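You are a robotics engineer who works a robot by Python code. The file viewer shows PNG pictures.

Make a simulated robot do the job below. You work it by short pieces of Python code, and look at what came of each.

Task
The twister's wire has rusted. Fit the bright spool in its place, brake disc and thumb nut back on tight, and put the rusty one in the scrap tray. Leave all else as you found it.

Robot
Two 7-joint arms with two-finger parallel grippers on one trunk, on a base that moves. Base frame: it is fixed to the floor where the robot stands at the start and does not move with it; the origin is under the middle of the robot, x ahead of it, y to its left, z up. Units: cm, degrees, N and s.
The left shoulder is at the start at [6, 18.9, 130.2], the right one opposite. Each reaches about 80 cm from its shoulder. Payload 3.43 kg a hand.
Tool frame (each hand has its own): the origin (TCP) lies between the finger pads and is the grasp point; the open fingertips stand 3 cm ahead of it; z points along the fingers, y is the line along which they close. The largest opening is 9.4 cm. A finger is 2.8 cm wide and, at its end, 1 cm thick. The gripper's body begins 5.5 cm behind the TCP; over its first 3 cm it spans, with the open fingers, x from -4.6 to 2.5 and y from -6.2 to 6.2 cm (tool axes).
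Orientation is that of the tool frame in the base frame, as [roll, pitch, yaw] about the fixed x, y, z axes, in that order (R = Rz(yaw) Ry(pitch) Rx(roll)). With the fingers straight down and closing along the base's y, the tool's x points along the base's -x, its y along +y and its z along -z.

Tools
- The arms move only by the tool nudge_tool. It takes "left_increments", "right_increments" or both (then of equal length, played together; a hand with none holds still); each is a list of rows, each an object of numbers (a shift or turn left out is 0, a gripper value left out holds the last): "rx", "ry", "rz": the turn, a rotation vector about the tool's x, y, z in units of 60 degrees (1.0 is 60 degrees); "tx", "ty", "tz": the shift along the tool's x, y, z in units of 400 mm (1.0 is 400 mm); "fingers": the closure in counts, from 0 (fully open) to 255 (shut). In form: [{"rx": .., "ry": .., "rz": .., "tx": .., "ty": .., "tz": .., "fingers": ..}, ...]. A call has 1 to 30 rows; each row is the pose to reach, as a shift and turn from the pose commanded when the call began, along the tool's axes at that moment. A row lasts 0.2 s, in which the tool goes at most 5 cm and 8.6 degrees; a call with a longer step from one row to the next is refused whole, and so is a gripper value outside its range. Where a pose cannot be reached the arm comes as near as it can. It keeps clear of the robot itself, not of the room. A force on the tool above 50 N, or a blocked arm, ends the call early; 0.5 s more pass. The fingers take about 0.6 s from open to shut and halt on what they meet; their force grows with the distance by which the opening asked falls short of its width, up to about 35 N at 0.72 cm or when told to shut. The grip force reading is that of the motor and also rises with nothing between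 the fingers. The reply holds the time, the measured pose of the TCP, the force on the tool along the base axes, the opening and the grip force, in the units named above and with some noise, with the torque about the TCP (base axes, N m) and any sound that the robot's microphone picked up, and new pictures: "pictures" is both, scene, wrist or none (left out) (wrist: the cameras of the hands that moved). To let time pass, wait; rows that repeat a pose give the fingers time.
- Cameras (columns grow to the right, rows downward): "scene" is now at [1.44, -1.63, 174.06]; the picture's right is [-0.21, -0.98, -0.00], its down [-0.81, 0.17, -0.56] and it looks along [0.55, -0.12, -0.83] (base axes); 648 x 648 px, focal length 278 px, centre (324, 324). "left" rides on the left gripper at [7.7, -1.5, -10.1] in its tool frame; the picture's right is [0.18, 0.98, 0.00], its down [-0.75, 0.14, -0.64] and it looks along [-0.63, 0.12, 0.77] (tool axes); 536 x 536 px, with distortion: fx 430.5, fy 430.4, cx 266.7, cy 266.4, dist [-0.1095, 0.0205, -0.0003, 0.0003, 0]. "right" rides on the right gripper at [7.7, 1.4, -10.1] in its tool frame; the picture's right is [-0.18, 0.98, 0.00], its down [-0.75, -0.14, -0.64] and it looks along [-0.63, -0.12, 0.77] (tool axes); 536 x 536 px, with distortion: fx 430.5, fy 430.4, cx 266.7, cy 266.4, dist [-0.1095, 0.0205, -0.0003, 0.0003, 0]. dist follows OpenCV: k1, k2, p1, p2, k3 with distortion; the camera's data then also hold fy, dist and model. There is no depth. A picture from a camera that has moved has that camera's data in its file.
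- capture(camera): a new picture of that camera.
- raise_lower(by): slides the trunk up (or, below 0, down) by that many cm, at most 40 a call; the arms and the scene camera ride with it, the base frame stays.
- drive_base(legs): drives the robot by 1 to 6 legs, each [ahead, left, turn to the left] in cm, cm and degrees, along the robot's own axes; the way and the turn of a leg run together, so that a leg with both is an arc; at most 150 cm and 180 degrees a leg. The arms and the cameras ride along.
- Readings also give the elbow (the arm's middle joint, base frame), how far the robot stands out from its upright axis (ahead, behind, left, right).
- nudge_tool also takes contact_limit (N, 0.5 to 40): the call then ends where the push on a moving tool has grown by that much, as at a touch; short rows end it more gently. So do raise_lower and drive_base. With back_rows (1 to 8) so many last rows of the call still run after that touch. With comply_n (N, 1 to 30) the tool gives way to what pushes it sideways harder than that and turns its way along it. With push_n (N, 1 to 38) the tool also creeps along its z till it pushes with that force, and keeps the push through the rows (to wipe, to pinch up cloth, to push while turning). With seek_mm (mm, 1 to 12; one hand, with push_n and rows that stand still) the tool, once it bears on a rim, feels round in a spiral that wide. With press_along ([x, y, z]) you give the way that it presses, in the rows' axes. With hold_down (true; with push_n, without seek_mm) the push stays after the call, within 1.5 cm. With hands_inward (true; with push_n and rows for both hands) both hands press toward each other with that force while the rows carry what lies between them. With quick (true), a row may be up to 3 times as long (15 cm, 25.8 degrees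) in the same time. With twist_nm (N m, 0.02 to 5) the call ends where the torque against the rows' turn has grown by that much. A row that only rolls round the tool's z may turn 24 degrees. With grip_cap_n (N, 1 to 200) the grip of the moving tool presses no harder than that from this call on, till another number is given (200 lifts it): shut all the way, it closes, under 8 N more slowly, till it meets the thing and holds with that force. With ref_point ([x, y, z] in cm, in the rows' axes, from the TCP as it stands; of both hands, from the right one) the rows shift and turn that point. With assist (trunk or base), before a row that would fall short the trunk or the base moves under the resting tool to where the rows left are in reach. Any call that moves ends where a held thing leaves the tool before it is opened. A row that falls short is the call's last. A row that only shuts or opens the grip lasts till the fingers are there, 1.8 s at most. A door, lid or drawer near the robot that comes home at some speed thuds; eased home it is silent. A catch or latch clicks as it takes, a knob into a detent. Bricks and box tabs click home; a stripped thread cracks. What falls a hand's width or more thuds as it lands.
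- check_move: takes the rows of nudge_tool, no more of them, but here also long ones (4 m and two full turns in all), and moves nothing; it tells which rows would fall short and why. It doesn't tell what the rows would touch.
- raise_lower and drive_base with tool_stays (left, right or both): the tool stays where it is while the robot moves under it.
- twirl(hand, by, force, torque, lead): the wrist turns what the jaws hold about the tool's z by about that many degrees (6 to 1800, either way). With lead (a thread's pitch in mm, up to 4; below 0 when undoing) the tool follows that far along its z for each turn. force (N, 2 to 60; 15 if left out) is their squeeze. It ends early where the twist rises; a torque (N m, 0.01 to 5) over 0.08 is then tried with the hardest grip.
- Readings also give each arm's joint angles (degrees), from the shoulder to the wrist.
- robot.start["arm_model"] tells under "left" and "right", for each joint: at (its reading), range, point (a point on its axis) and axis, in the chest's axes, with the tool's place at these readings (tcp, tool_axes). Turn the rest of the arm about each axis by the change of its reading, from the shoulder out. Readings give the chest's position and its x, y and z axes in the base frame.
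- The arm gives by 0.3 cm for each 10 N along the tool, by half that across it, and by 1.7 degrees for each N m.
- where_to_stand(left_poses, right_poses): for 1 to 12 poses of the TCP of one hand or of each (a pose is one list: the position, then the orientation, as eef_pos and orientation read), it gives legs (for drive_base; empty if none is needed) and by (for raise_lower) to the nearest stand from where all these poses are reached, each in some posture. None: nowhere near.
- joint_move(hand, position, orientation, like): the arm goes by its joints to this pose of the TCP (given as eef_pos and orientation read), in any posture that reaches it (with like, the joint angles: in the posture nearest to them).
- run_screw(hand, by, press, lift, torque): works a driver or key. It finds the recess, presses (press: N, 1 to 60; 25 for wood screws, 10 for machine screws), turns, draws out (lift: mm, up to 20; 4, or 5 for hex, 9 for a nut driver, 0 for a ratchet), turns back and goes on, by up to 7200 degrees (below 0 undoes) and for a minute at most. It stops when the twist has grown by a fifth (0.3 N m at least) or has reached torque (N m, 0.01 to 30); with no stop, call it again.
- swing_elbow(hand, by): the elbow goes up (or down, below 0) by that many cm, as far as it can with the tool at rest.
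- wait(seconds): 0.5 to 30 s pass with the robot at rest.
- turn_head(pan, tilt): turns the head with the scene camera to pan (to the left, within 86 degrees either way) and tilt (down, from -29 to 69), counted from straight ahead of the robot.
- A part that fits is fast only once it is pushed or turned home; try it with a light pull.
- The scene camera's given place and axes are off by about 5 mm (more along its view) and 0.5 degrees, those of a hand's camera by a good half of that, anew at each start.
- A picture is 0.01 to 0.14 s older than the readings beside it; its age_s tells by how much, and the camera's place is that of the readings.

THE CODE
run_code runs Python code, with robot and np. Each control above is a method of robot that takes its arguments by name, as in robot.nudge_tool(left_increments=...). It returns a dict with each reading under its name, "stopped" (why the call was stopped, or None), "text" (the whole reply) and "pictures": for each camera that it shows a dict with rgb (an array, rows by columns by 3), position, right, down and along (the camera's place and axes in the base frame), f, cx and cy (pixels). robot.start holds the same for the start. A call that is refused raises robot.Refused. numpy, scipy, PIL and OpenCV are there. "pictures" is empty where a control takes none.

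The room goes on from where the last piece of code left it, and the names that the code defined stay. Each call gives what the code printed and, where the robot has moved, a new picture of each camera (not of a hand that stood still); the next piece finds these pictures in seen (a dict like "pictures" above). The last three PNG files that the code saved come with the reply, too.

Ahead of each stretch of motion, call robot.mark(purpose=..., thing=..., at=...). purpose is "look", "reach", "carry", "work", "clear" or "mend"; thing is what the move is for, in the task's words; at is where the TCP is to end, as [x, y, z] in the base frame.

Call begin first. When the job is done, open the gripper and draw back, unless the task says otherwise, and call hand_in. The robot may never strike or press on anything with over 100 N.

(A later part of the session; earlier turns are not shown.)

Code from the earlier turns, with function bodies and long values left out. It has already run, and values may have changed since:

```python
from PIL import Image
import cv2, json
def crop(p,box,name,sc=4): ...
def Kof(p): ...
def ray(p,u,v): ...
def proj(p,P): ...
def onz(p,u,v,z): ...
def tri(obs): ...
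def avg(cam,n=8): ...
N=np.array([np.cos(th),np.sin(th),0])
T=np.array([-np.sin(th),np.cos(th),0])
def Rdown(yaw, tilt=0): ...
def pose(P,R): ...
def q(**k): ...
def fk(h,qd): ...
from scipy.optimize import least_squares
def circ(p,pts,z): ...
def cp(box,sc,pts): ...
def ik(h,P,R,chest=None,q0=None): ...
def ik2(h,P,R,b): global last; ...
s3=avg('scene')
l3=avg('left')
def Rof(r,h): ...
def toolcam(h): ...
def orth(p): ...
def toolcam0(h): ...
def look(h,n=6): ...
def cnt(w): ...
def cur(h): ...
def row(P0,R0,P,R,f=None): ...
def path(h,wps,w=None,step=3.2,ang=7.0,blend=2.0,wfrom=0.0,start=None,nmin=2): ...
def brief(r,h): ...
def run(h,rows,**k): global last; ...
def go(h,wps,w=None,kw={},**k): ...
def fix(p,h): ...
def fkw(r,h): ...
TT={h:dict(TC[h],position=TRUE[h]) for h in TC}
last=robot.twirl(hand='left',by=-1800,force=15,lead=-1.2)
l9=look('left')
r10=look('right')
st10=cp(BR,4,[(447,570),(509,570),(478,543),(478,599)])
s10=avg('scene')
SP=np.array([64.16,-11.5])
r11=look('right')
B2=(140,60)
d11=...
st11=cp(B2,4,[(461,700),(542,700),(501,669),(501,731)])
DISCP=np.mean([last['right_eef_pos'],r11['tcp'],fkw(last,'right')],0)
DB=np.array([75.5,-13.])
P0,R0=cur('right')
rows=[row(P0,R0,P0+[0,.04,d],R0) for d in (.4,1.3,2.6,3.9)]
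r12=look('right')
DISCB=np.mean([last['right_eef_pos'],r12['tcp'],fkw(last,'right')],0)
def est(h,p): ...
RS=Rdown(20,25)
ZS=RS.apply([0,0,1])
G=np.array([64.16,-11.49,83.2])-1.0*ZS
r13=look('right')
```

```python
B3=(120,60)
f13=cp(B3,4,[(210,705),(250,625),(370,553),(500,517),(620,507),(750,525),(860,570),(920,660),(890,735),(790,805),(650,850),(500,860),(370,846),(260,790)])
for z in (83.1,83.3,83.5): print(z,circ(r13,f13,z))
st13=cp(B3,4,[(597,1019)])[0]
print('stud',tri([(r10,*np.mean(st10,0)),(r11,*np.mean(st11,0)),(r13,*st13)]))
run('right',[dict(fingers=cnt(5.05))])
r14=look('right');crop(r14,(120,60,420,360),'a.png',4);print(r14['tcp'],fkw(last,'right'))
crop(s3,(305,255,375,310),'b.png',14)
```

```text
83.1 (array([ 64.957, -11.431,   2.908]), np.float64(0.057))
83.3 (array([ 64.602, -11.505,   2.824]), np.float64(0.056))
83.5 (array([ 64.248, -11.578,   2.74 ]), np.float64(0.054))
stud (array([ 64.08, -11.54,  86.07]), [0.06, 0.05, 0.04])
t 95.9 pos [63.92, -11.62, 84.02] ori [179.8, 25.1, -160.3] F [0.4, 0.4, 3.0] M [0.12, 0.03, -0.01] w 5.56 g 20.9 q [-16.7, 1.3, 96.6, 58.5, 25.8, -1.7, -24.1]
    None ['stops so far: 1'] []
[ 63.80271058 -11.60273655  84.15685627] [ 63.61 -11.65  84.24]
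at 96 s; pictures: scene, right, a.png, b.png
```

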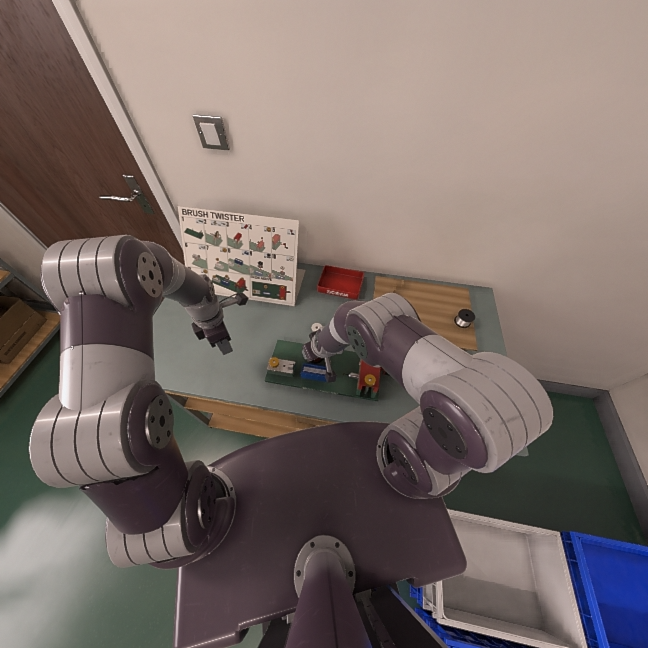

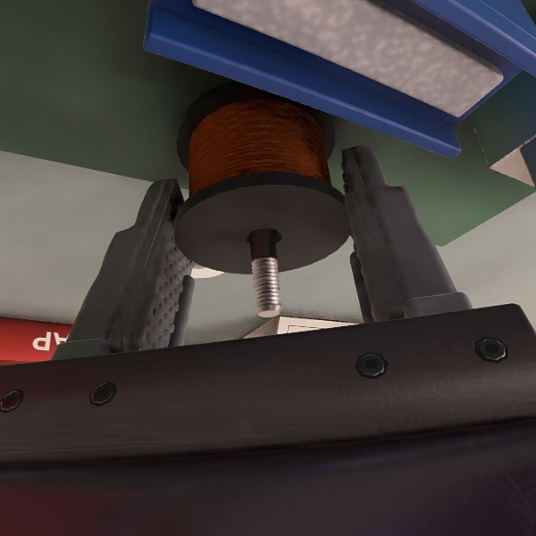

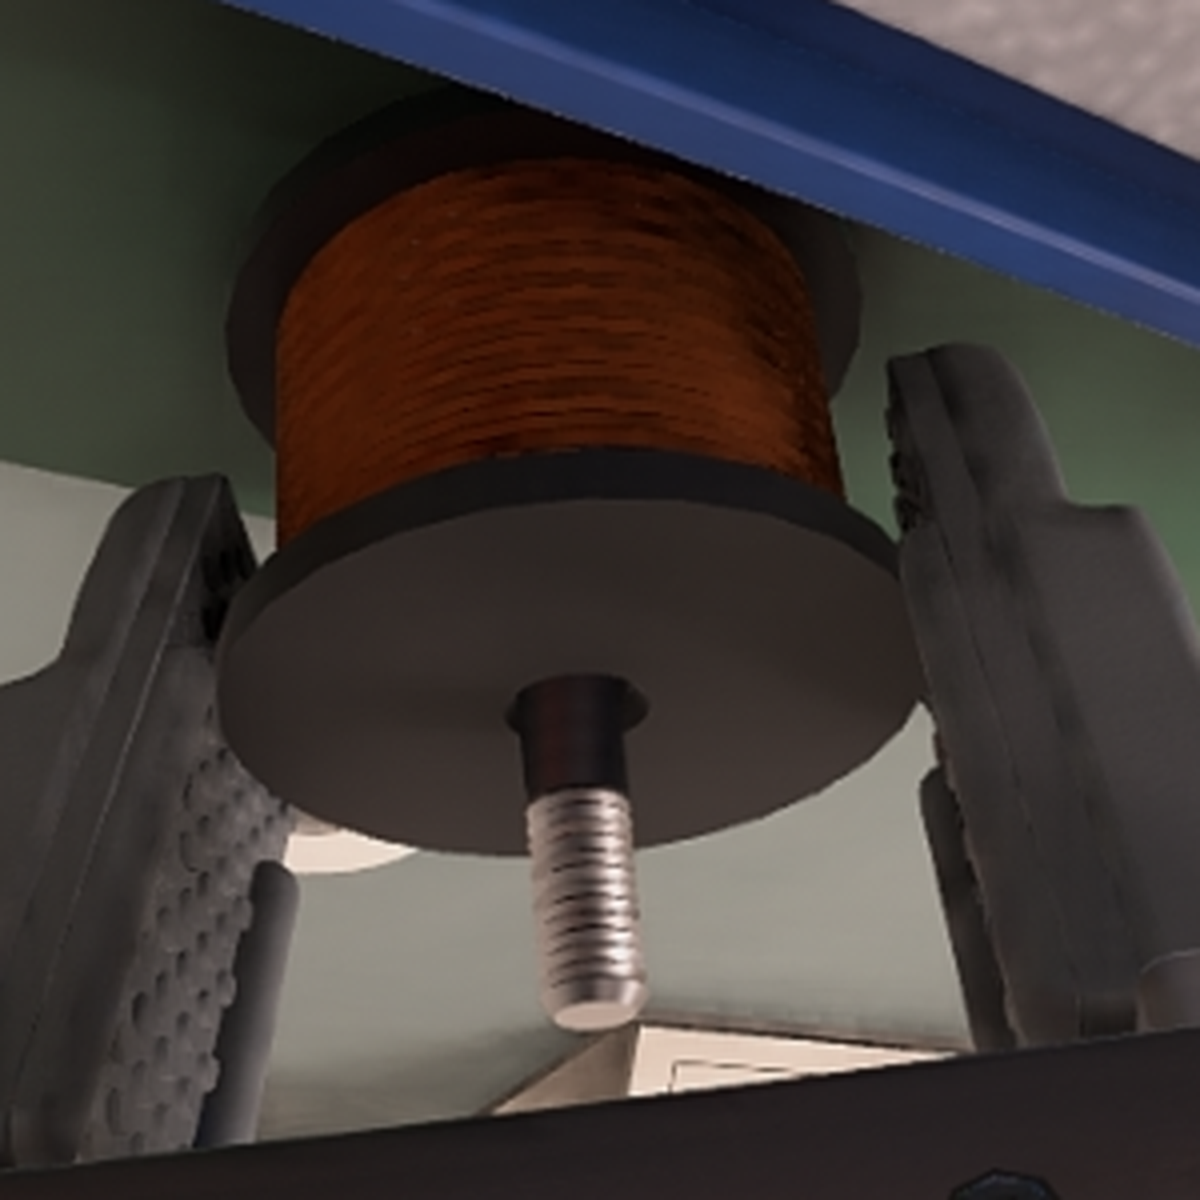

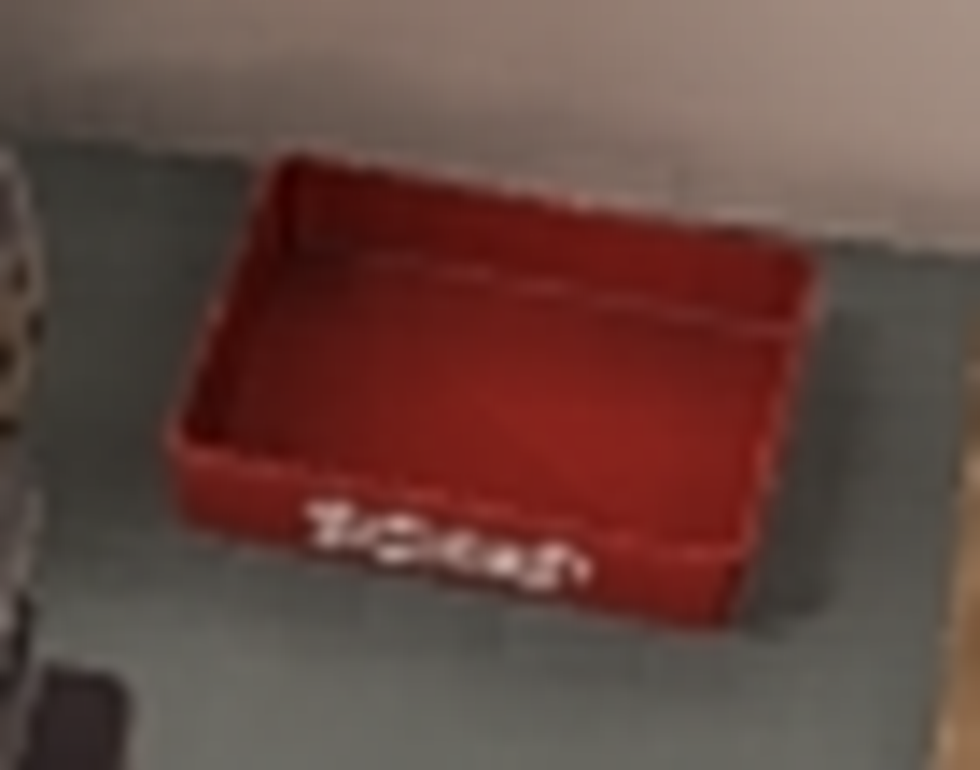

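```python
RUSTP,RUSTR=est('right',r14)
bt=cp((305,255),14,[(180,522),(730,637)]);rim=cp((305,255),14,[(163,442),(748,558),(828,250),(278,150)])
bt=[(u+.5,v+.5) for u,v in bt];rim=[(u+.5,v+.5) for u,v in rim]
print([onz(s3,*a,77.8).round(1) for a in bt])
for z in (81,81.5,82,82.5): 
    P=np.array([onz(s3,*a,z) for a in rim]);print(z,P[:,:2].round(1).tolist(),P.mean(0).round(1),(P@N).round(1),(P@T).round(1))
print('scene check nut',onz(s3,315.3,347.2,86.1))
print('bright',onz(s10,430+443/12,290+302/12,82.5))
RT=Rdown(-3,25)
for xy in ((94,-24.8),(95,-25)):
    for z in (82.8,90): print(xy,z,ik('right',(xy[0]-.4,xy[1],z),RT))
P0,R0=RUSTP,RUSTR
rows=[row(P0,R0,P0+[0,0,8],RS),row(P0,R0,(80,-18,92),Rdown(8,25)),row(P0,R0,(94,-24.8,89),RT),row(P0,R0,(94,-24.8,82.5),RT)]
print(robot.check_move(right_increments=rows)['text'])
```

```text
[array([ 92.8, -15.3,  77.8]), array([ 86.8, -29.6,  77.8])]
81 [[92.9, -14.9], [86.9, -29.8], [97.7, -34.2], [103.6, -19.4]] [ 95.3 -24.6  81. ] [ 93.2  91.8 103.5 104.7] [13.3 -2.8 -3.8 12.1]
81.5 [[92.5, -14.8], [86.5, -29.7], [97.3, -34.1], [103.1, -19.3]] [ 94.8 -24.5  81.5] [ 92.7  91.4 103.  104.2] [13.2 -2.8 -3.8 12. ]
82 [[92.0, -14.8], [86.1, -29.5], [96.8, -33.9], [102.6, -19.2]] [ 94.4 -24.4  82. ] [ 92.3  91.  102.5 103.7] [13.1 -2.8 -3.8 12. ]
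82.5 [[91.6, -14.8], [85.7, -29.4], [96.3, -33.7], [102.1, -19.2]] [ 93.9 -24.3  82.5] [ 91.8  90.5 102.  103.2] [13.  -2.8 -3.8 11.9]
scene check nut [ 63.88015405 -11.38349477  86.1       ]
bright [ 71.83909325 -64.38918289  82.5       ]
(94, -24.8) 82.8 (array([ 4., 92.,  5., 19., -3., 39.,  6.]), np.float64(0.0))
(94, -24.8) 90 (array([ 4., 73., 20., 21., -3., 41.,  6.]), np.float64(0.0))
(95, -25) 82.8 (array([  4., 104., -12.,  20.,  -2.,  43.,   5.]), np.float64(0.41))
(95, -25) 90 (array([ 4., 81., 10., 20., -2., 45.,  5.]), np.float64(0.0))
every row is in reach
at 96 s; pictures: scene
```

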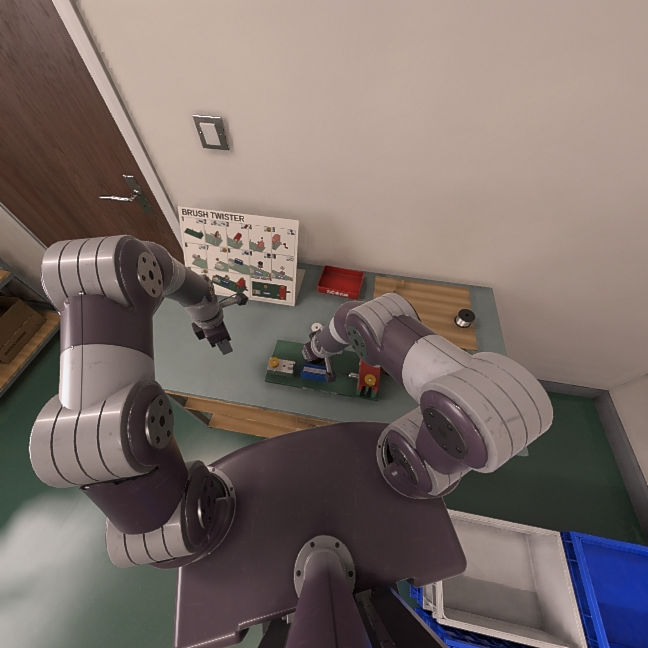

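```python
RT=Rdown(-7,25);TP=np.array([93.8,-24.5])
robot.mark(purpose='carry',thing='rusty spool',at=[*TP,82.8])
P0,R0=RUSTP,RUSTR
run('right',[row(P0,R0,P0+[0,0,d],R0,cnt(4.85)) for d in (.5,1.5,3,4.5,6,7.4)],contact_limit=12)
r15=look('right');crop(r15,(120,0,420,330),'a.png',3)
if not last['stopped']:
    go('right',[((65.5,-12.3,93),Rdown(19,25)),((80,-18.5,93),Rdown(6,25)),((92.5,-24,90.5),RT),((*TP,87.5),RT)],step=3.2)
    r16=look('right');print(r16['tcp'])
```

```text
t 99.3 pos [63.65, -11.57, 91.36] ori [179.9, 25.0, -160.3] F [0.2, 0.0, -2.6] M [0.01, -0.02, 0.02] w 5.51 g 34.3 q [-16.9, -1.9, 73.3, 85.2, 28.1, -1.8, -26.1]
    None ['stops so far: 1'] []
t 102.7 pos [80.45, -18.69, 92.77] ori [-179.7, 25.2, -174.7] F [0.1, -1.2, -2.3] M [-0.01, 0.01, 0.02] w 5.51 g 34.7 q [-3.0, 55.5, -7.7, 101.5, 164.9, -5.6, -162.5]
    None ['stops so far: 1'] []
[ 80.40658745 -18.76342145  92.90432078]
at 103 s; pictures: scene, right, a.png
```

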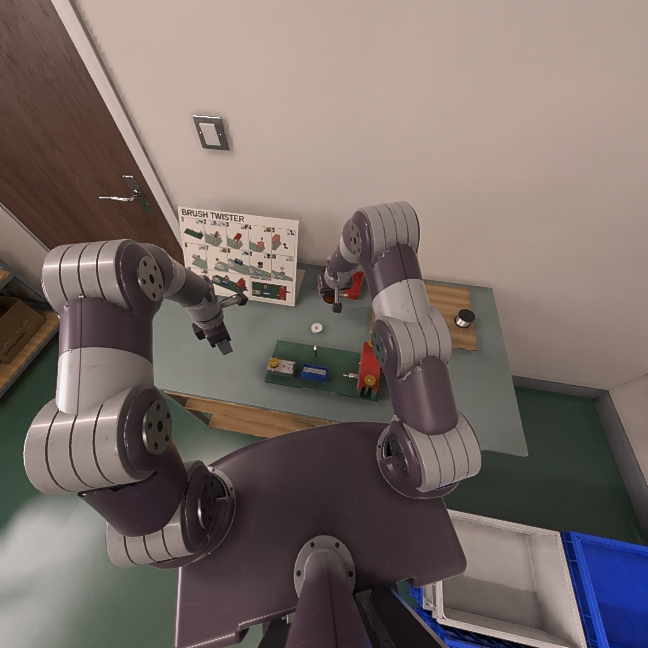

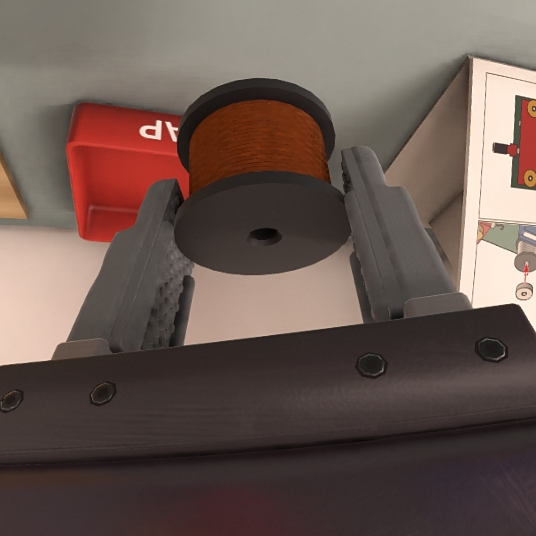

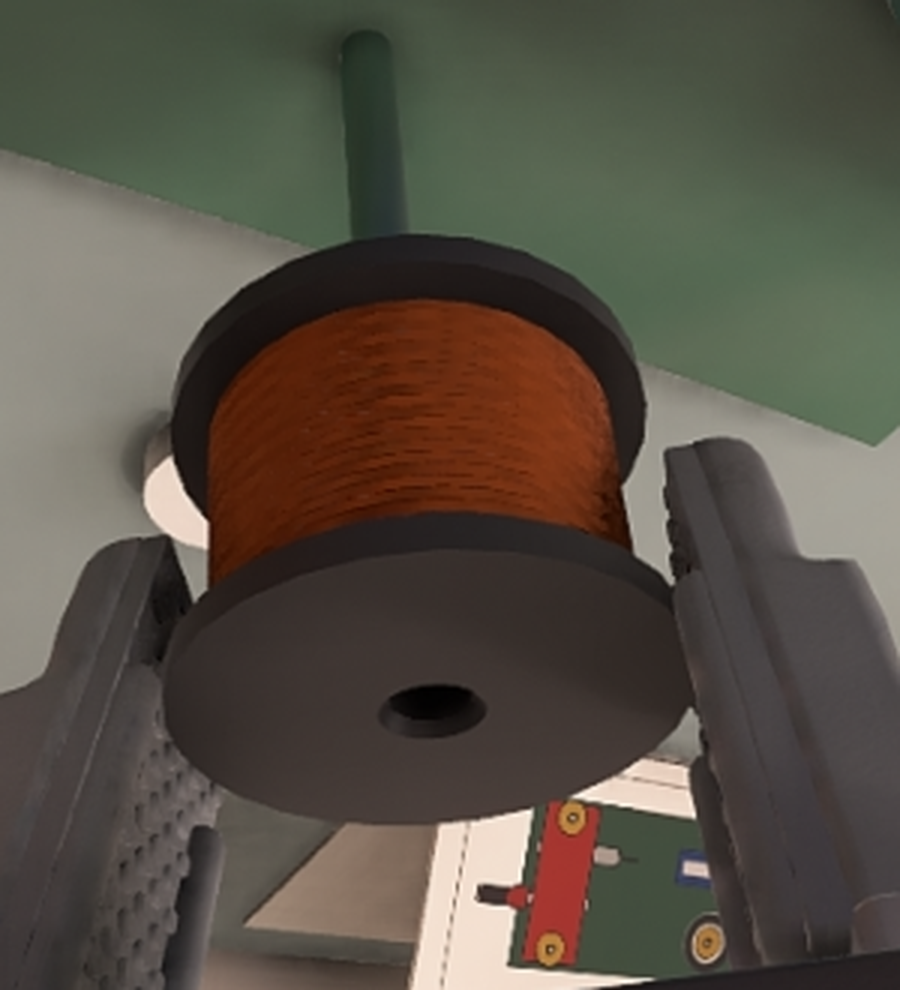

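```python
print(last['text'])
q0=np.array(last['right_joint angles'])
C=np.array(last['chest axes']).T
for tgt,seed in (((88,-22.5,92.5),[0,68,-8,65,0,25,0]),((92,-24,91),[0,80,-8,45,0,30,0])):
    q1,e=ik('right',tgt,RT,q0=seed);print(q1,e)
    for s in np.linspace(0,1,7):
        p,R,_=fk('right',q0+(q1-q0)*s);P=C@p+last['chest position'];print('  ',P.round(1),(C@R)[:,2].round(2),(P@N).round(1),(P@T).round(1))
print('poster corner',onz(r16,469,57,77.8).round(1),onz(r16,469,57,77.8)@N,onz(r16,469,57,77.8)@T)
print('tray nr bottom',onz(r16,74,101,77.8).round(1),'rim',onz(r16,66,143,81.2).round(1),onz(r16,79,240,81.2).round(1))
```

```text
time: 102.7
left_eef_pos: [63.47, 13.58, 95.19]
left_orientation: [-179.8, 0.7, -68.4]
left_force: [0.5, -0.1, -0.5]
left_torque: [0.0, 0.01, -0.01]
left_gripper_width: 2.83
left_grip_force: 33.3
left_joint angles: [-3.1, 22.8, 32.6, 92.1, -1.4, 32.4, 110.8]
left_elbow: [45.69, 12.69, 136.53]
right_eef_pos: [80.45, -18.69, 92.77]
right_orientation: [-179.7, 25.2, -174.7]
right_force: [0.1, -1.2, -2.3]
right_torque: [-0.01, 0.01, 0.02]
right_gripper_width: 5.51
right_grip_force: 34.7
right_joint angles: [-3.0, 55.5, -7.7, 101.5, 164.9, -5.6, -162.5]
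right_elbow: [54.5, -22.04, 133.09]
right hand out of reach, approached as far as the arm can: row 7 (row 7: joint 5 at its end (1 is at the shoulder); short by 0.6 cm and 0.0 degrees)
right joints allow a turn about the tool's z of: [330.0, -10.0]
trunk travel left (down, up): [-73.0, 26.0]
robot x, y, heading: [20.24, -7.31, 5.2]
stands out: [61.4, 25.6, 25.9, 25.8]
chest position: [20.62, -7.3, 115.91]
chest axes: [[0.9962, 0.0869, -0.0025], [-0.0869, 0.9962, 0.0002], [0.0025, 0.0, 1.0]]
head pan, tilt: [-12.1, 55.5]
stops so far: 1
[  0.  64.  -3.  74. -13.  21.  23.] 0.0
   [ 80.3 -18.7  93. ] [ 0.43  0.03 -0.9 ] 82.2 5.8
   [ 83.9 -18.5  94. ] [ 0.53  0.05 -0.85] 85.6 7.1
   [ 86.3 -17.3  94.7] [ 0.58  0.13 -0.8 ] 87.5 9.0
   [ 87.3 -16.1  94.6] [ 0.56  0.19 -0.8 ] 88.1 10.4
   [ 87.2 -16.2  93.7] [ 0.5   0.21 -0.84] 88.1 10.3
   [ 87.1 -18.2  92.6] [ 0.44  0.12 -0.89] 88.6 8.4
   [ 87.8 -22.   92.2] [ 0.42 -0.04 -0.91] 90.4 5.0
[ 2. 74. -4. 55. -8. 30. 16.] 0.0
   [ 80.3 -18.7  93. ] [ 0.43  0.03 -0.9 ] 82.2 5.8
   [ 85.7 -18.2  94.3] [ 0.57  0.08 -0.82] 87.3 7.9
   [ 89.3 -16.6  95.3] [ 0.63  0.17 -0.75] 90.3 10.5
   [ 91.  -15.2  95.1] [ 0.61  0.27 -0.75] 91.4 12.3
   [ 91.3 -15.5  93.8] [ 0.53  0.28 -0.8 ] 91.8 12.2
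   [ 91.4 -18.3  92.1] [ 0.46  0.18 -0.87] 92.8 9.5
   [ 92.2 -23.6  91.3] [ 0.43 -0.05 -0.9 ] 95.1 4.7
poster corner [87.  -5.8 77.8] 84.80874461500865 20.184160738879648
tray nr bottom [ 87.  -30.1  77.8] rim [ 87.  -30.1  81.2] [ 97.9 -34.5  81.2]
at 103 s; pictures: none, as the robot has not moved
```

```python
RT=Rdown(-4,25)
tgt=(88,-24,91.5);q1,e=ik('right',tgt,RT,q0=[0,68,-8,65,0,25,0]);print(q1)
robot.mark(purpose='carry',thing='rusty spool',at=[*TP,82.8])
ps=pose(tgt,RT)
last=robot.joint_move(hand='right',position=ps[:3],orientation=ps[3:],like=q1.tolist());brief(last,'right')
r17=look('right')
```

```text
[ 3. 65. -3. 74. -8. 19. 13.]
Traceback (most recent call last):
  File "code35", line 6, in <module>
    last=robot.joint_move(hand='right',position=ps[:3],orientation=ps[3:],like=q1.tolist());brief(last,'right')
Refused: it found no way there; nothing moved
at 103 s; pictures: scene
```

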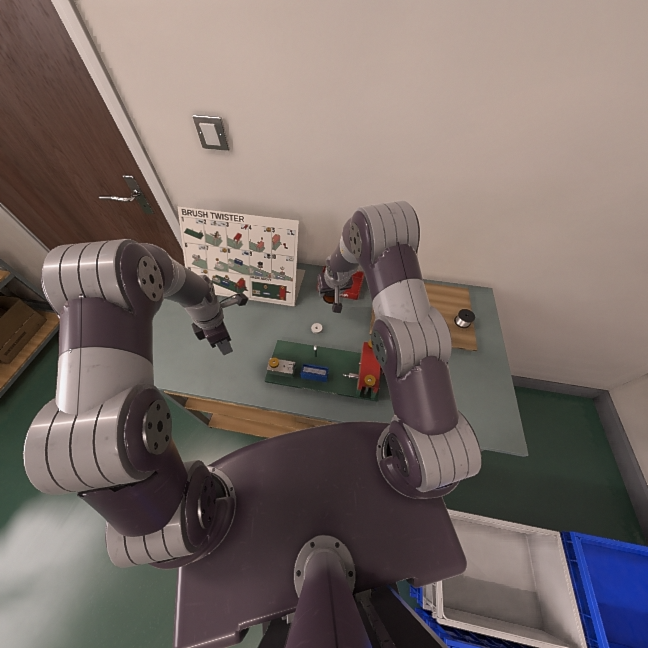

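```python
P0,R0=cur('right')
for yaw in (-7,-25,-35,-45):
    R=Rdown(yaw,25)
    rows=path('right',[((86,-22,92),Rdown(max(yaw,-22),25)),((92.5,-24,89),R),((93.5,-24.3,82.8),R)])
    print(yaw,robot.check_move(right_increments=rows)['text'])
```

```text
-7 right hand would fall short: row 4, 5, 6, 7, 8 (row 4: joint 5 at its end (1 is at the shoulder); short by 1.8 cm and 0.0 degrees; another posture of the arm reaches the last pose; with assist the robot looks for a place from which the rows are in reach)
-25 right hand would fall short: row 10 (row 10: joint 5 at its end (1 is at the shoulder); short by 0.5 cm and 0.0 degrees; the last pose is in reach with the trunk moved by -5.0 cm; with assist the robot looks for a place from which the rows are in reach)
-35 right hand would fall short: row 9, 10 (row 9: the arm is stretched; short by 1.7 cm and 0.0 degrees; the last pose is in reach with the trunk moved by -5.0 cm; with assist the robot looks for a place from which the rows are in reach)
-45 right hand would fall short: row 9, 10, 11 (row 9: the arm is stretched; short by 1.1 cm and 1.0 degrees; no clear posture reaches the last pose from here; it does with the base 10.0 cm ahead and 0.0 to the left; it does with the tool turned by [-1.0, -29.0, 9.0] degrees about the base axes; with assist the robot looks for a place from which the rows are in reach)
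at 103 s; pictures: scene
```

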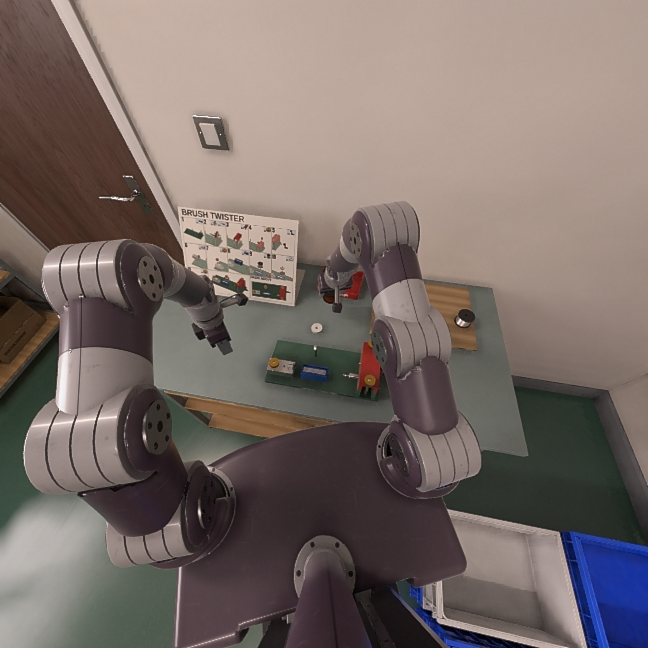

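```python
robot.mark(purpose='carry',thing='rusty spool',at=[*TP,82.8])
for tgt,yaw in (((85,-24,93),0),((83,-23,94),0),((81,-22,94),2),((80.4,-19,93),5)):
    R=Rdown(yaw,25);q1,e=ik('right',tgt,R,q0=[0,60,-8,85,0,15,0]);print(tgt,q1,e)
    ps=pose(tgt,R)
    try:
        last=robot.joint_move(hand='right',position=ps[:3],orientation=ps[3:],like=q1.tolist());brief(last,'right');break
    except robot.Refused as ex: print('refused',ex)
r17=look('right')
```

```text
(85, -24, 93) [ 3. 60. -7. 87. -3. 14.  5.] 0.0
refused it found no way there; nothing moved
(83, -23, 94) [ 2. 56. -5. 93. -7. 11.  9.] 0.0
refused it found no way there; nothing moved
(81, -22, 94) [ 1. 52. -4. 98. -7.  8.  9.] 0.0
refused it found no way there; nothing moved
(80.4, -19, 93) [ -3.  53.  -2.  98. -10.   6.  12.] 0.0
refused it found no way there; nothing moved
at 103 s; pictures: scene
```

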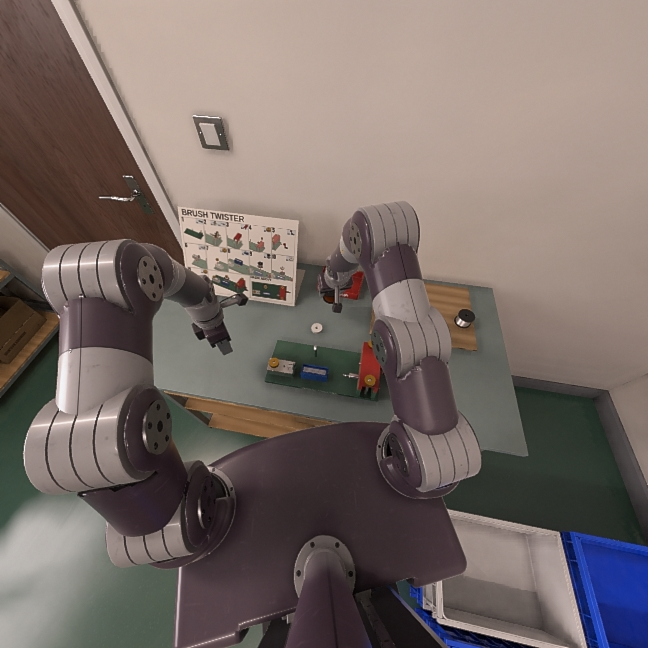

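```python
c=np.array(last['chest position'])
for dz in (0,-3,-5):
    cc=c+[0,0,dz];print(dz)
    for yaw in (-22,-27,-32):
        for P in ((93.5,-24.6,82.4),(93,-24.4,88)):
            print('  tray',yaw,P,*ik('right',P,Rdown(yaw,25),cc,[3,90,-8,35,160,-35,-150]))
    for t in (8,12,16):
        print('  bright',t,*ik('right',(71.5,-64.5,83.5),Rdown(-42,t),cc,[47,75,0,50,0,35,0]),*ik('right',(71,-64,92),Rdown(-42,t),cc,[47,75,0,50,0,35,0]))
        print('  spindle',t,*ik('right',(64,-11.6,84),Rdown(21,t),cc,[-16,40,25,95,0,15,0]))
```

```text
0
  tray -22 (93.5, -24.6, 82.4) [   1.  102.  -12.   26.  164.  -43. -144.] 0.17
  tray -22 (93, -24.4, 88) [   1.   84.   -6.   42.  162.  -38. -142.] 0.0
  tray -27 (93.5, -24.6, 82.4) [   0.  104.  -12.   20.  163.  -48. -139.] 0.39
  tray -27 (93, -24.4, 88) [  -0.   86.   -7.   39.  160.  -41. -135.] 0.0
  tray -32 (93.5, -24.6, 82.4) [  -0.  104.  -12.   20.  160.  -49. -132.] 0.75
  tray -32 (93, -24.4, 88) [  -1.   89.   -8.   36.  159.  -46. -130.] 0.0
  bright 8 [47. 81. -1. 47.  0. 45.  0.] 0.0 [47. 67.  0. 57.  0. 47.  0.] 0.0
  spindle 8 [-16.  41.  29.  97.  -0.   4.   1.] 0.0
  bright 12 [47. 77.  3. 53.  0. 36.  0.] 0.0 [47. 64.  3. 63.  0. 39.  0.] 0.0
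  spindle 12 [-16.  40.  31.  99.   1.  -2.  -1.] 0.0
  bright 16 [47. 73.  5. 58.  0. 28.  0.] 0.0 [47. 60.  5. 67.  0. 32.  0.] 0.0
  spindle 16 [-16.  38.  34. 101.   0.  -9.  -0.] 0.0
-3
  tray -22 (93.5, -24.6, 82.4) [   1.   92.   -8.   34.  163.  -41. -143.] 0.0
  tray -22 (93, -24.4, 88) [   1.   80.   -6.   46.  163.  -39. -142.] 0.0
  tray -27 (93.5, -24.6, 82.4) [   0.   96.  -10.   28.  162.  -45. -138.] 0.0
  tray -27 (93, -24.4, 88) [  -0.   81.   -7.   43.  161.  -42. -136.] 0.0
  tray -32 (93.5, -24.6, 82.4) [  -0.  102.  -12.   20.  161.  -52. -133.] 0.16
  tray -32 (93, -24.4, 88) [  -1.   84.   -8.   40.  159.  -46. -130.] 0.0
  bright 8 [47. 77. -0. 50.  0. 46.  0.] 0.0 [47. 64. -1. 59.  0. 50.  0.] 0.0
  spindle 8 [-16.  36.  28. 100.  -0.   7.   0.] 0.0
  bright 12 [47. 72.  3. 56.  0. 37.  0.] 0.0 [47. 60.  2. 64.  0. 42.  0.] 0.0
  spindle 12 [-16.  34.  31. 102.  -2.   1.   3.] 0.0
  bright 16 [47. 69.  5. 61.  0. 29.  0.] 0.0 [47. 57.  4. 69.  0. 35.  0.] 0.0
  spindle 16 [-16.  33.  32. 104.   1.  -6.  -0.] 0.0
-5
  tray -22 (93.5, -24.6, 82.4) [   1.   88.   -7.   38.  163.  -40. -143.] 0.0
  tray -22 (93, -24.4, 88) [   1.   77.   -7.   47.  163.  -40. -143.] 0.0
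  tray -27 (93.5, -24.6, 82.4) [   0.   90.   -9.   34.  161.  -44. -137.] 0.0
  tray -27 (93, -24.4, 88) [  -0.   79.   -7.   45.  161.  -43. -136.] 0.0
  tray -32 (93.5, -24.6, 82.4) [  -0.   95.  -11.   28.  160.  -50. -132.] 0.0
  tray -32 (93, -24.4, 88) [  -1.   81.   -8.   42.  159.  -47. -131.] 0.0
  bright 8 [47. 74. -0. 52.  0. 47.  0.] 0.0 [47. 63. -1. 59.  0. 52.  0.] 0.0
  spindle 8 [-16.  33.  27. 102.  -0.  10.   0.] 0.0
  bright 12 [47. 70.  2. 58.  0. 38.  0.] 0.0 [47. 59.  1. 64.  0. 44.  0.] 0.0
  spindle 12 [-16.  32.  29. 104.  -1.   3.   1.] 0.0
  bright 16 [47. 66.  5. 62.  0. 31.  0.] 0.0 [47. 55.  3. 69.  0. 37.  0.] 0.0
  spindle 16 [-16.  30.  31. 106.   1.  -3.  -1.] 0.0
at 103 s; pictures: none, as the robot has not moved
```

```python
TP=np.array([93.7,-24.5]);RT=Rdown(-29,25)
robot.mark(purpose='carry',thing='rusty spool',at=[*TP,82.8])
last=robot.raise_lower(by=-4.5);brief(last,'right')
rows=path('right',[((85.5,-21.5,88.2),Rdown(-20,25)),((93,-24.3,87.8),RT),((*TP,87.0),RT)],step=2.8)
ck=robot.check_move(right_increments=rows+[row(*cur('right'),(*TP,84.5),RT),row(*cur('right'),(*TP,82.3),RT)])['text'];print(ck)
if 'every row' in ck:
    run('right',rows)
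r17=look('right');print(r17['tcp'])
s17=avg('scene');crop(s17,(290,245,390,325),'a.png',10)
```

```text
t 103.9 pos [80.38, -18.74, 88.36] ori [-179.7, 25.3, -174.6] F [-0.4, 0.1, -2.5] M [-0.01, 0.02, -0.01] w 5.51 g 34.8 q [-3.0, 55.1, -7.1, 101.4, 164.7, -5.5, -162.4]
    None ['stops so far: 1'] []
every row is in reach
t 106.4 pos [93.9, -24.38, 86.84] ori [-179.9, 24.8, 151.4] F [-0.7, -0.1, -3.0] M [-0.05, 0.01, 0.03] w 5.51 g 34.5 q [-0.3, 88.3, -15.5, 40.5, 161.1, -47.1, -135.5]
    None ['stops so far: 1'] []
[ 93.76131075 -24.41868277  87.01756613]
at 106 s; pictures: scene, right, left, a.png
```

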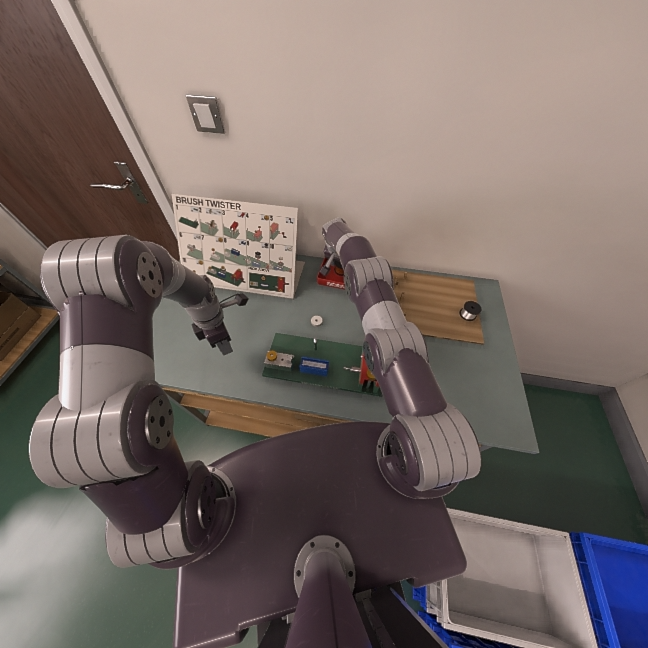

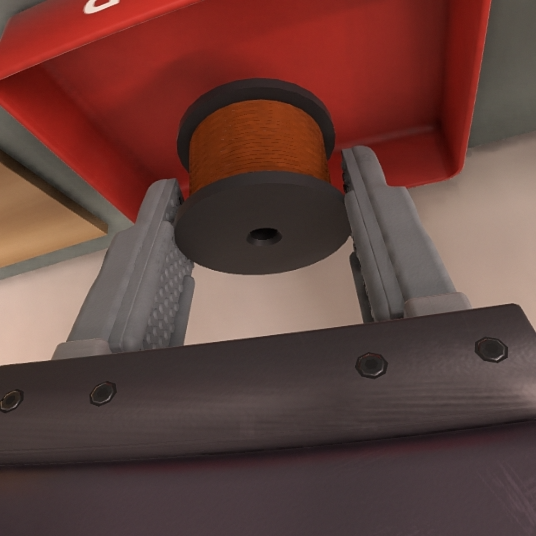

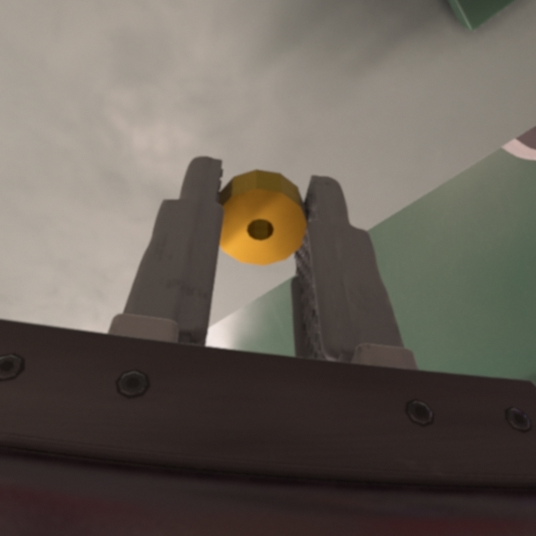

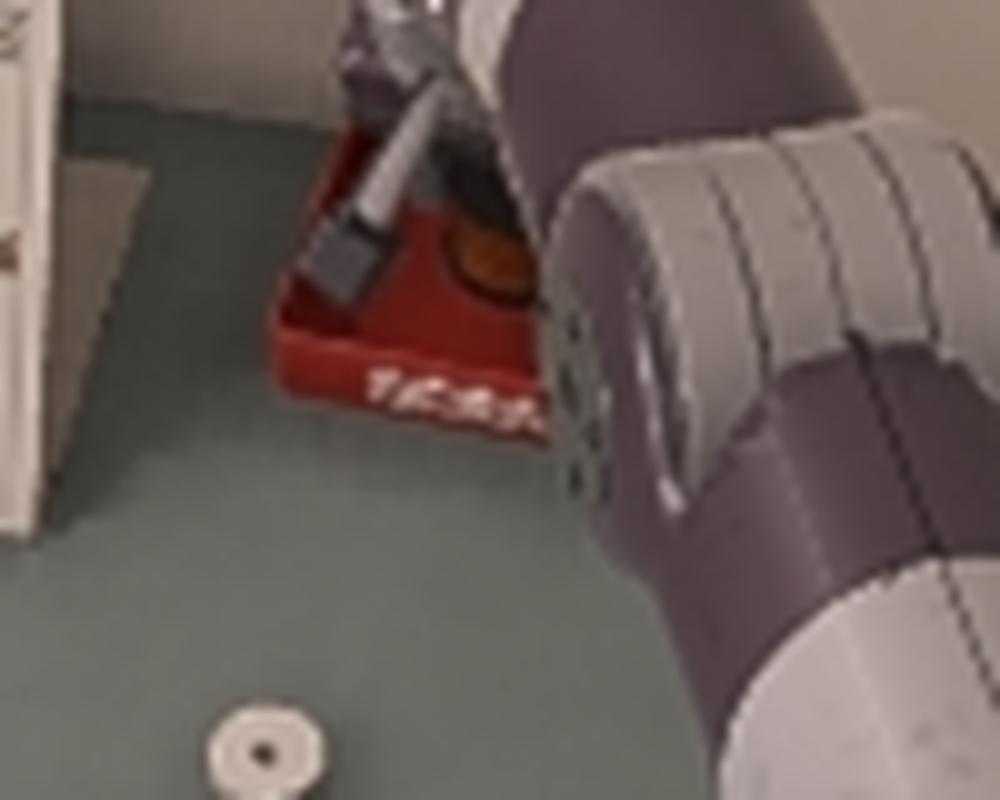

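```python
a,b=onz(r17,20,69,81.2),onz(r17,190,3,81.2);d=(b-a)[:2];d/=np.linalg.norm(d);c=(r17['tcp']+r17['R'].apply([0,0,1]))[:2]
gap=abs(d[0]*(c-a[:2])[1]-d[1]*(c-a[:2])[0]);print(a,b,gap)
if gap>3.7:
    P0,R0=est('right',r17)
    run('right',[row(P0,R0,(*TP,z),RT) for z in (86,84.8,83.9,83.5,83.2,82.95,82.7,82.45,82.2,81.95)],contact_limit=3.0)
    r18=look('right');print(r18['tcp'])
```

```text
[ 87.31241458 -28.67545377  81.2       ] [ 89.53614055 -23.14893116  81.2       ] 4.813046320772168
t 109.3 pos [93.51, -24.46, 82.93] ori [180.0, 25.2, 150.8] F [-0.3, -1.0, -2.1] M [0.01, -0.02, 0.02] w 5.51 g 34.3 q [-0.4, 93.1, -14.1, 36.2, 160.1, -45.2, -133.7]
    stopped in row 9 (right hand): the force on the tool changed by as much as was asked; the commanded pose now lies on the row's line, as far along as the tool got ['stops so far: 1', "stopped in row 9 (right hand): the force on the tool changed by as much as was asked; the commanded pose now lies on the row's line, as far along as the tool got"] []
[ 93.46567229 -24.30361311  83.00614578]
at 109 s; pictures: scene, right
```

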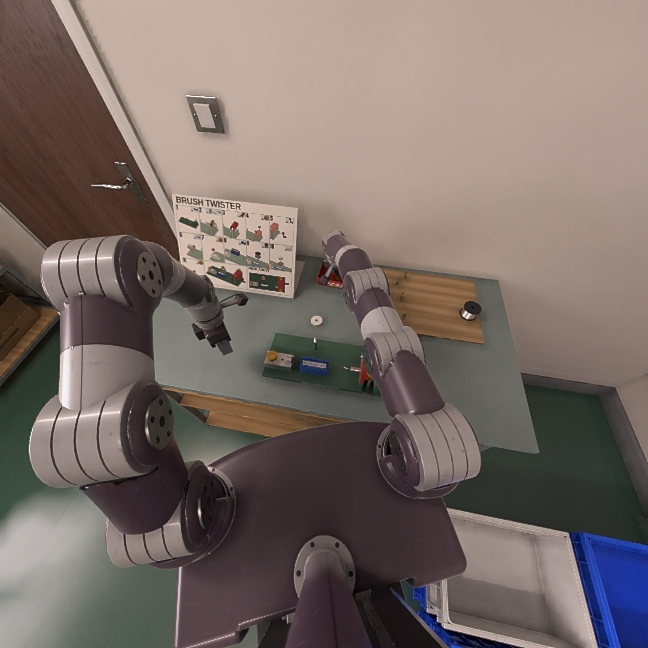

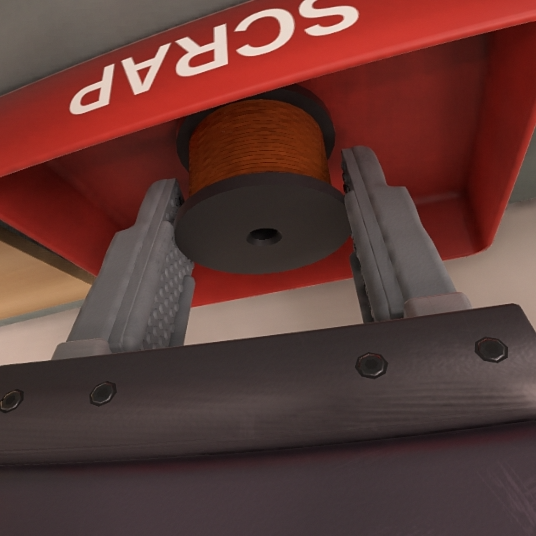

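```python
robot.mark(purpose='clear',thing='rusty spool',at=[88,-27,92])
P0,R0=est('right',r18)
rows=[dict(fingers=cnt(7.6))]+path('right',[((92.8,-24.3,88),RT),((88,-27,92),Rdown(-38,25))],start=(P0,R0),step=2.8,blend=1.5)
ck=robot.check_move(right_increments=rows)['text'];print(ck)
run('right',rows)
r19=look('right');crop(r19,(0,0,536,536),'a.png',1)
BS=np.array([71.8,-64.7]);RB=Rdown(-42,10)
tgt=(71.0,-64.0,89.5);q1,e=ik('right',tgt,RB,q0=[47,65,0,58,0,45,0]);print(q1,e)
robot.mark(purpose='reach',thing='bright spool',at=[71.7,-64.6,83.3])
ps=pose(tgt,RB)
try:
    last=robot.joint_move(hand='right',position=ps[:3],orientation=ps[3:],like=q1.tolist());brief(last,'right')
except robot.Refused as ex: print('refused',ex)
r20=look('right');print(r20['tcp'])
```

```text
every row is in reach
t 112.1 pos [87.92, -27.12, 91.84] ori [-179.6, 25.2, 141.9] F [-0.1, 0.4, -1.1] M [-0.01, -0.01, 0.0] w 7.63 g 0.0 q [0.8, 65.0, -9.5, 71.7, 151.4, -37.2, -117.1]
    None ['stops so far: 1'] []
[47. 63.  1. 61.  0. 45.  0.] 0.0
t 115.9 pos [71.16, -64.04, 89.52] ori [-179.9, 9.9, 138.2] F [-0.6, 0.7, 0.4] M [0.04, -0.01, -0.02] w 7.63 g 0.0 q [46.7, 68.2, -10.8, 68.5, -0.2, 44.1, 0.2]
    None ['stops so far: 1'] []
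[ 70.98584255 -63.95851309  89.4628874 ]
at 116 s; pictures: scene, right, a.png
```

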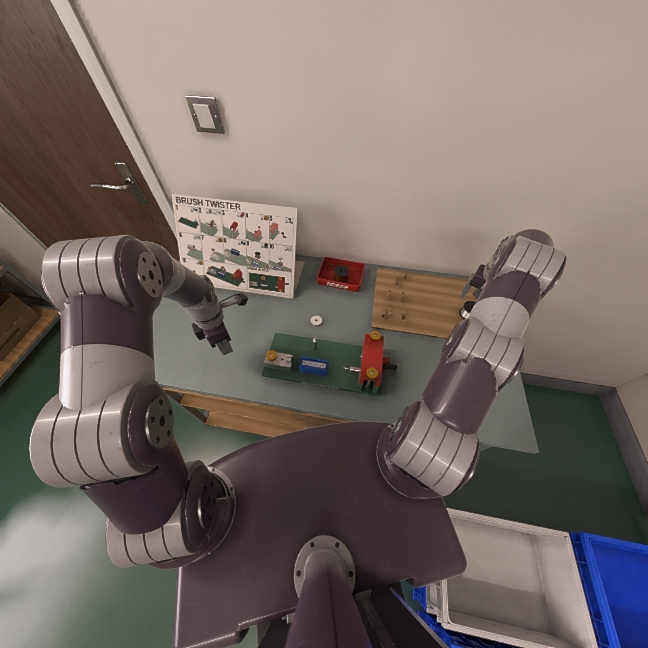

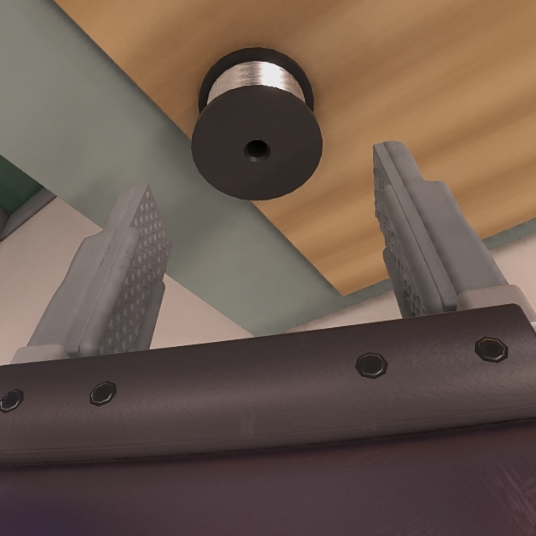

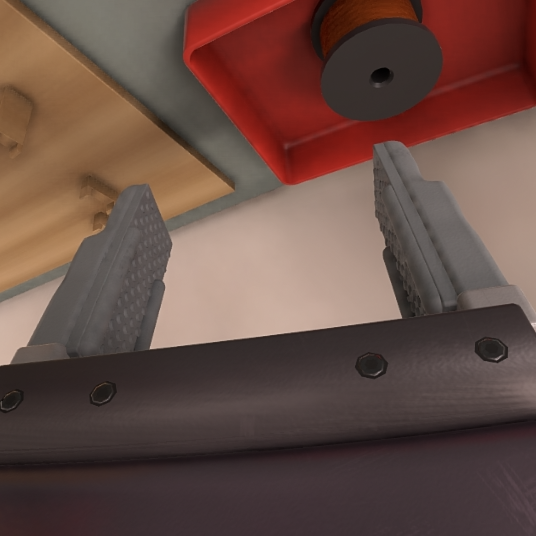

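```python
from scipy.ndimage import map_coordinates, gaussian_filter1d
def cpts(c,r,angs,n=np.array([0,0,1.]),e1=np.array([1.,0,0])):
    e1=e1-n*(e1@n);e1/=np.linalg.norm(e1);e2=np.cross(n,e1);a=np.radians(angs)
    return np.array(c)+r*(np.outer(np.cos(a),e1)+np.outer(np.sin(a),e2))
def edges(p,c,r,angs,w=4,**k):
    uv=proj(p,cpts(c,r,angs,**k));uv2=proj(p,cpts(c,r,np.array(angs)+.5,**k));t=uv2-uv;t/=np.linalg.norm(t,axis=1)[:,None];n=np.c_[t[:,1],-t[:,0]]
    s=np.arange(-w,w+.01,.1);out=[];im=p['rgb'].astype(float)
    for a,b in zip(uv,n):
        X=a+np.outer(s,b);g=sum(gaussian_filter1d(map_coordinates(im[:,:,ch],[X[:,1],X[:,0]],order=1),6,order=1,mode='nearest')**2 for ch in range(3))
        out.append(X[np.argmax(g)])
    return np.array(out)
def rcirc(p,pts,z):
    P=np.array([onz(p,u,v,z) for u,v in pts])[:,:2]
    s=least_squares(lambda x:np.linalg.norm(P-x[:2],axis=1)-x[2],[*P.mean(0),2],loss='soft_l1',f_scale=.02);return s.x.round(3),np.median(np.abs(s.fun)).round(3)
def show(p,box,name,sc,*ptsets):
    im=np.array(Image.fromarray(p['rgb']).crop(box).resize(((box[2]-box[0])*sc,(box[3]-box[1])*sc),Image.LANCZOS))
    for pts,col in zip(ptsets,[(0,255,0),(255,0,255),(0,200,255),(255,255,0)]):
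        for u,v in pts: cv2.circle(im,(int((u+.5-box[0])*sc),int((v+.5-box[1])*sc)),2,col,-1)
    Image.fromarray(im).save(name)
c,_=circ(r20,[(192,145),(322,145),(257,200),(210,183),(305,183)],82.6)
e=edges(r20,[c[0],c[1],82.6],c[2],np.arange(-42-95,-42+96,5))
for z in (82.2,82.4,82.6,82.8): print(z,rcirc(r20,e,z))
show(r20,(170,30,350,210),'a.png',6,e)
e10=edges(r10,[64.12,-11.5,83.4],2.8,np.arange(20-95,20+96,5))
for z in (83.2,83.4): print('ref',z,rcirc(r10,e10,z))
```

```text
82.2 (array([ 71.799, -65.227,   2.858]), np.float64(0.005))
82.4 (array([ 71.715, -65.118,   2.823]), np.float64(0.005))
82.6 (array([ 71.63 , -65.01 ,   2.787]), np.float64(0.005))
82.8 (array([ 71.546, -64.902,   2.751]), np.float64(0.005))
ref 83.2 (array([ 64.221, -11.476,   2.817]), np.float64(0.006))
ref 83.4 (array([ 64.131, -11.487,   2.785]), np.float64(0.006))
at 116 s; pictures: a.png
```

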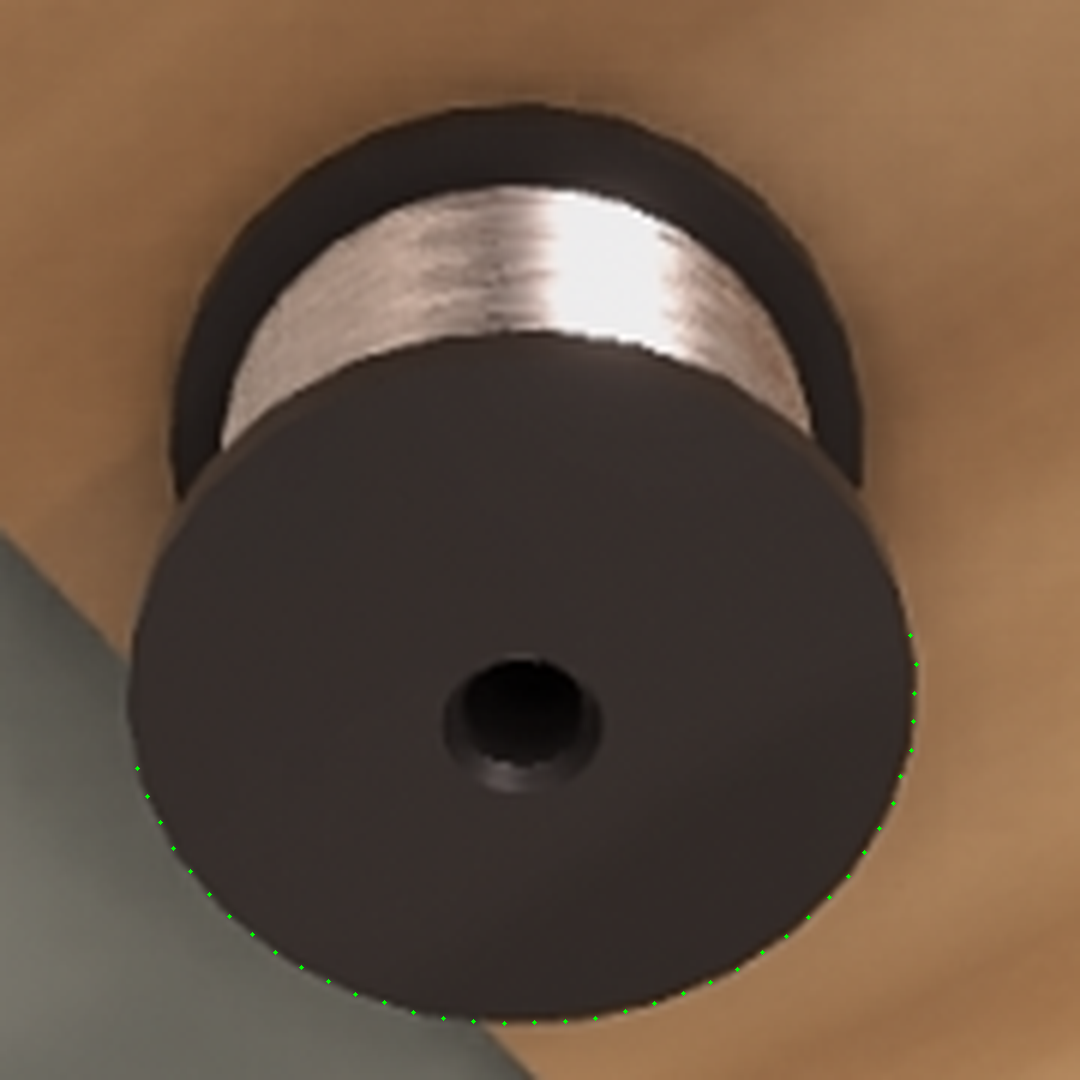

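```python
TILT=8;RB=Rdown(-42,TILT);G2=np.array([71.63,-65.01,82.4])-0.9*RB.apply([0,0,1])
robot.mark(purpose='reach',thing='bright spool',at=G2.tolist())
st=(r20['tcp'],r20['R'])
rows=path('right',[(G2+[0,0,3.3],RB),(G2,RB)],start=st,step=2.0,blend=1,w=7.0)
ck=robot.check_move(right_increments=rows+[row(*st,G2+[0,0,3],RB),row(*st,G2+[0,0,6],RB)])['text'];print(ck)
if 'every' in ck:
    run('right',rows+[dict(rows[-1],fingers=cnt(5.0))])
    r21=look('right');print(r21['tcp']);crop(r21,(120,40,420,340),'a.png',4)
```

```text
every row is in reach
t 118.2 pos [71.58, -64.95, 83.32] ori [179.8, 7.6, 137.7] F [1.0, 0.6, 0.0] M [0.03, -0.04, 0.0] w 5.49 g 20.6 q [47.2, 79.8, -10.5, 55.8, 0.2, 47.0, 0.0]
    None ['stops so far: 1'] []
[ 71.54161784 -64.78992583  83.40362153]
at 118 s; pictures: scene, right, a.png
```

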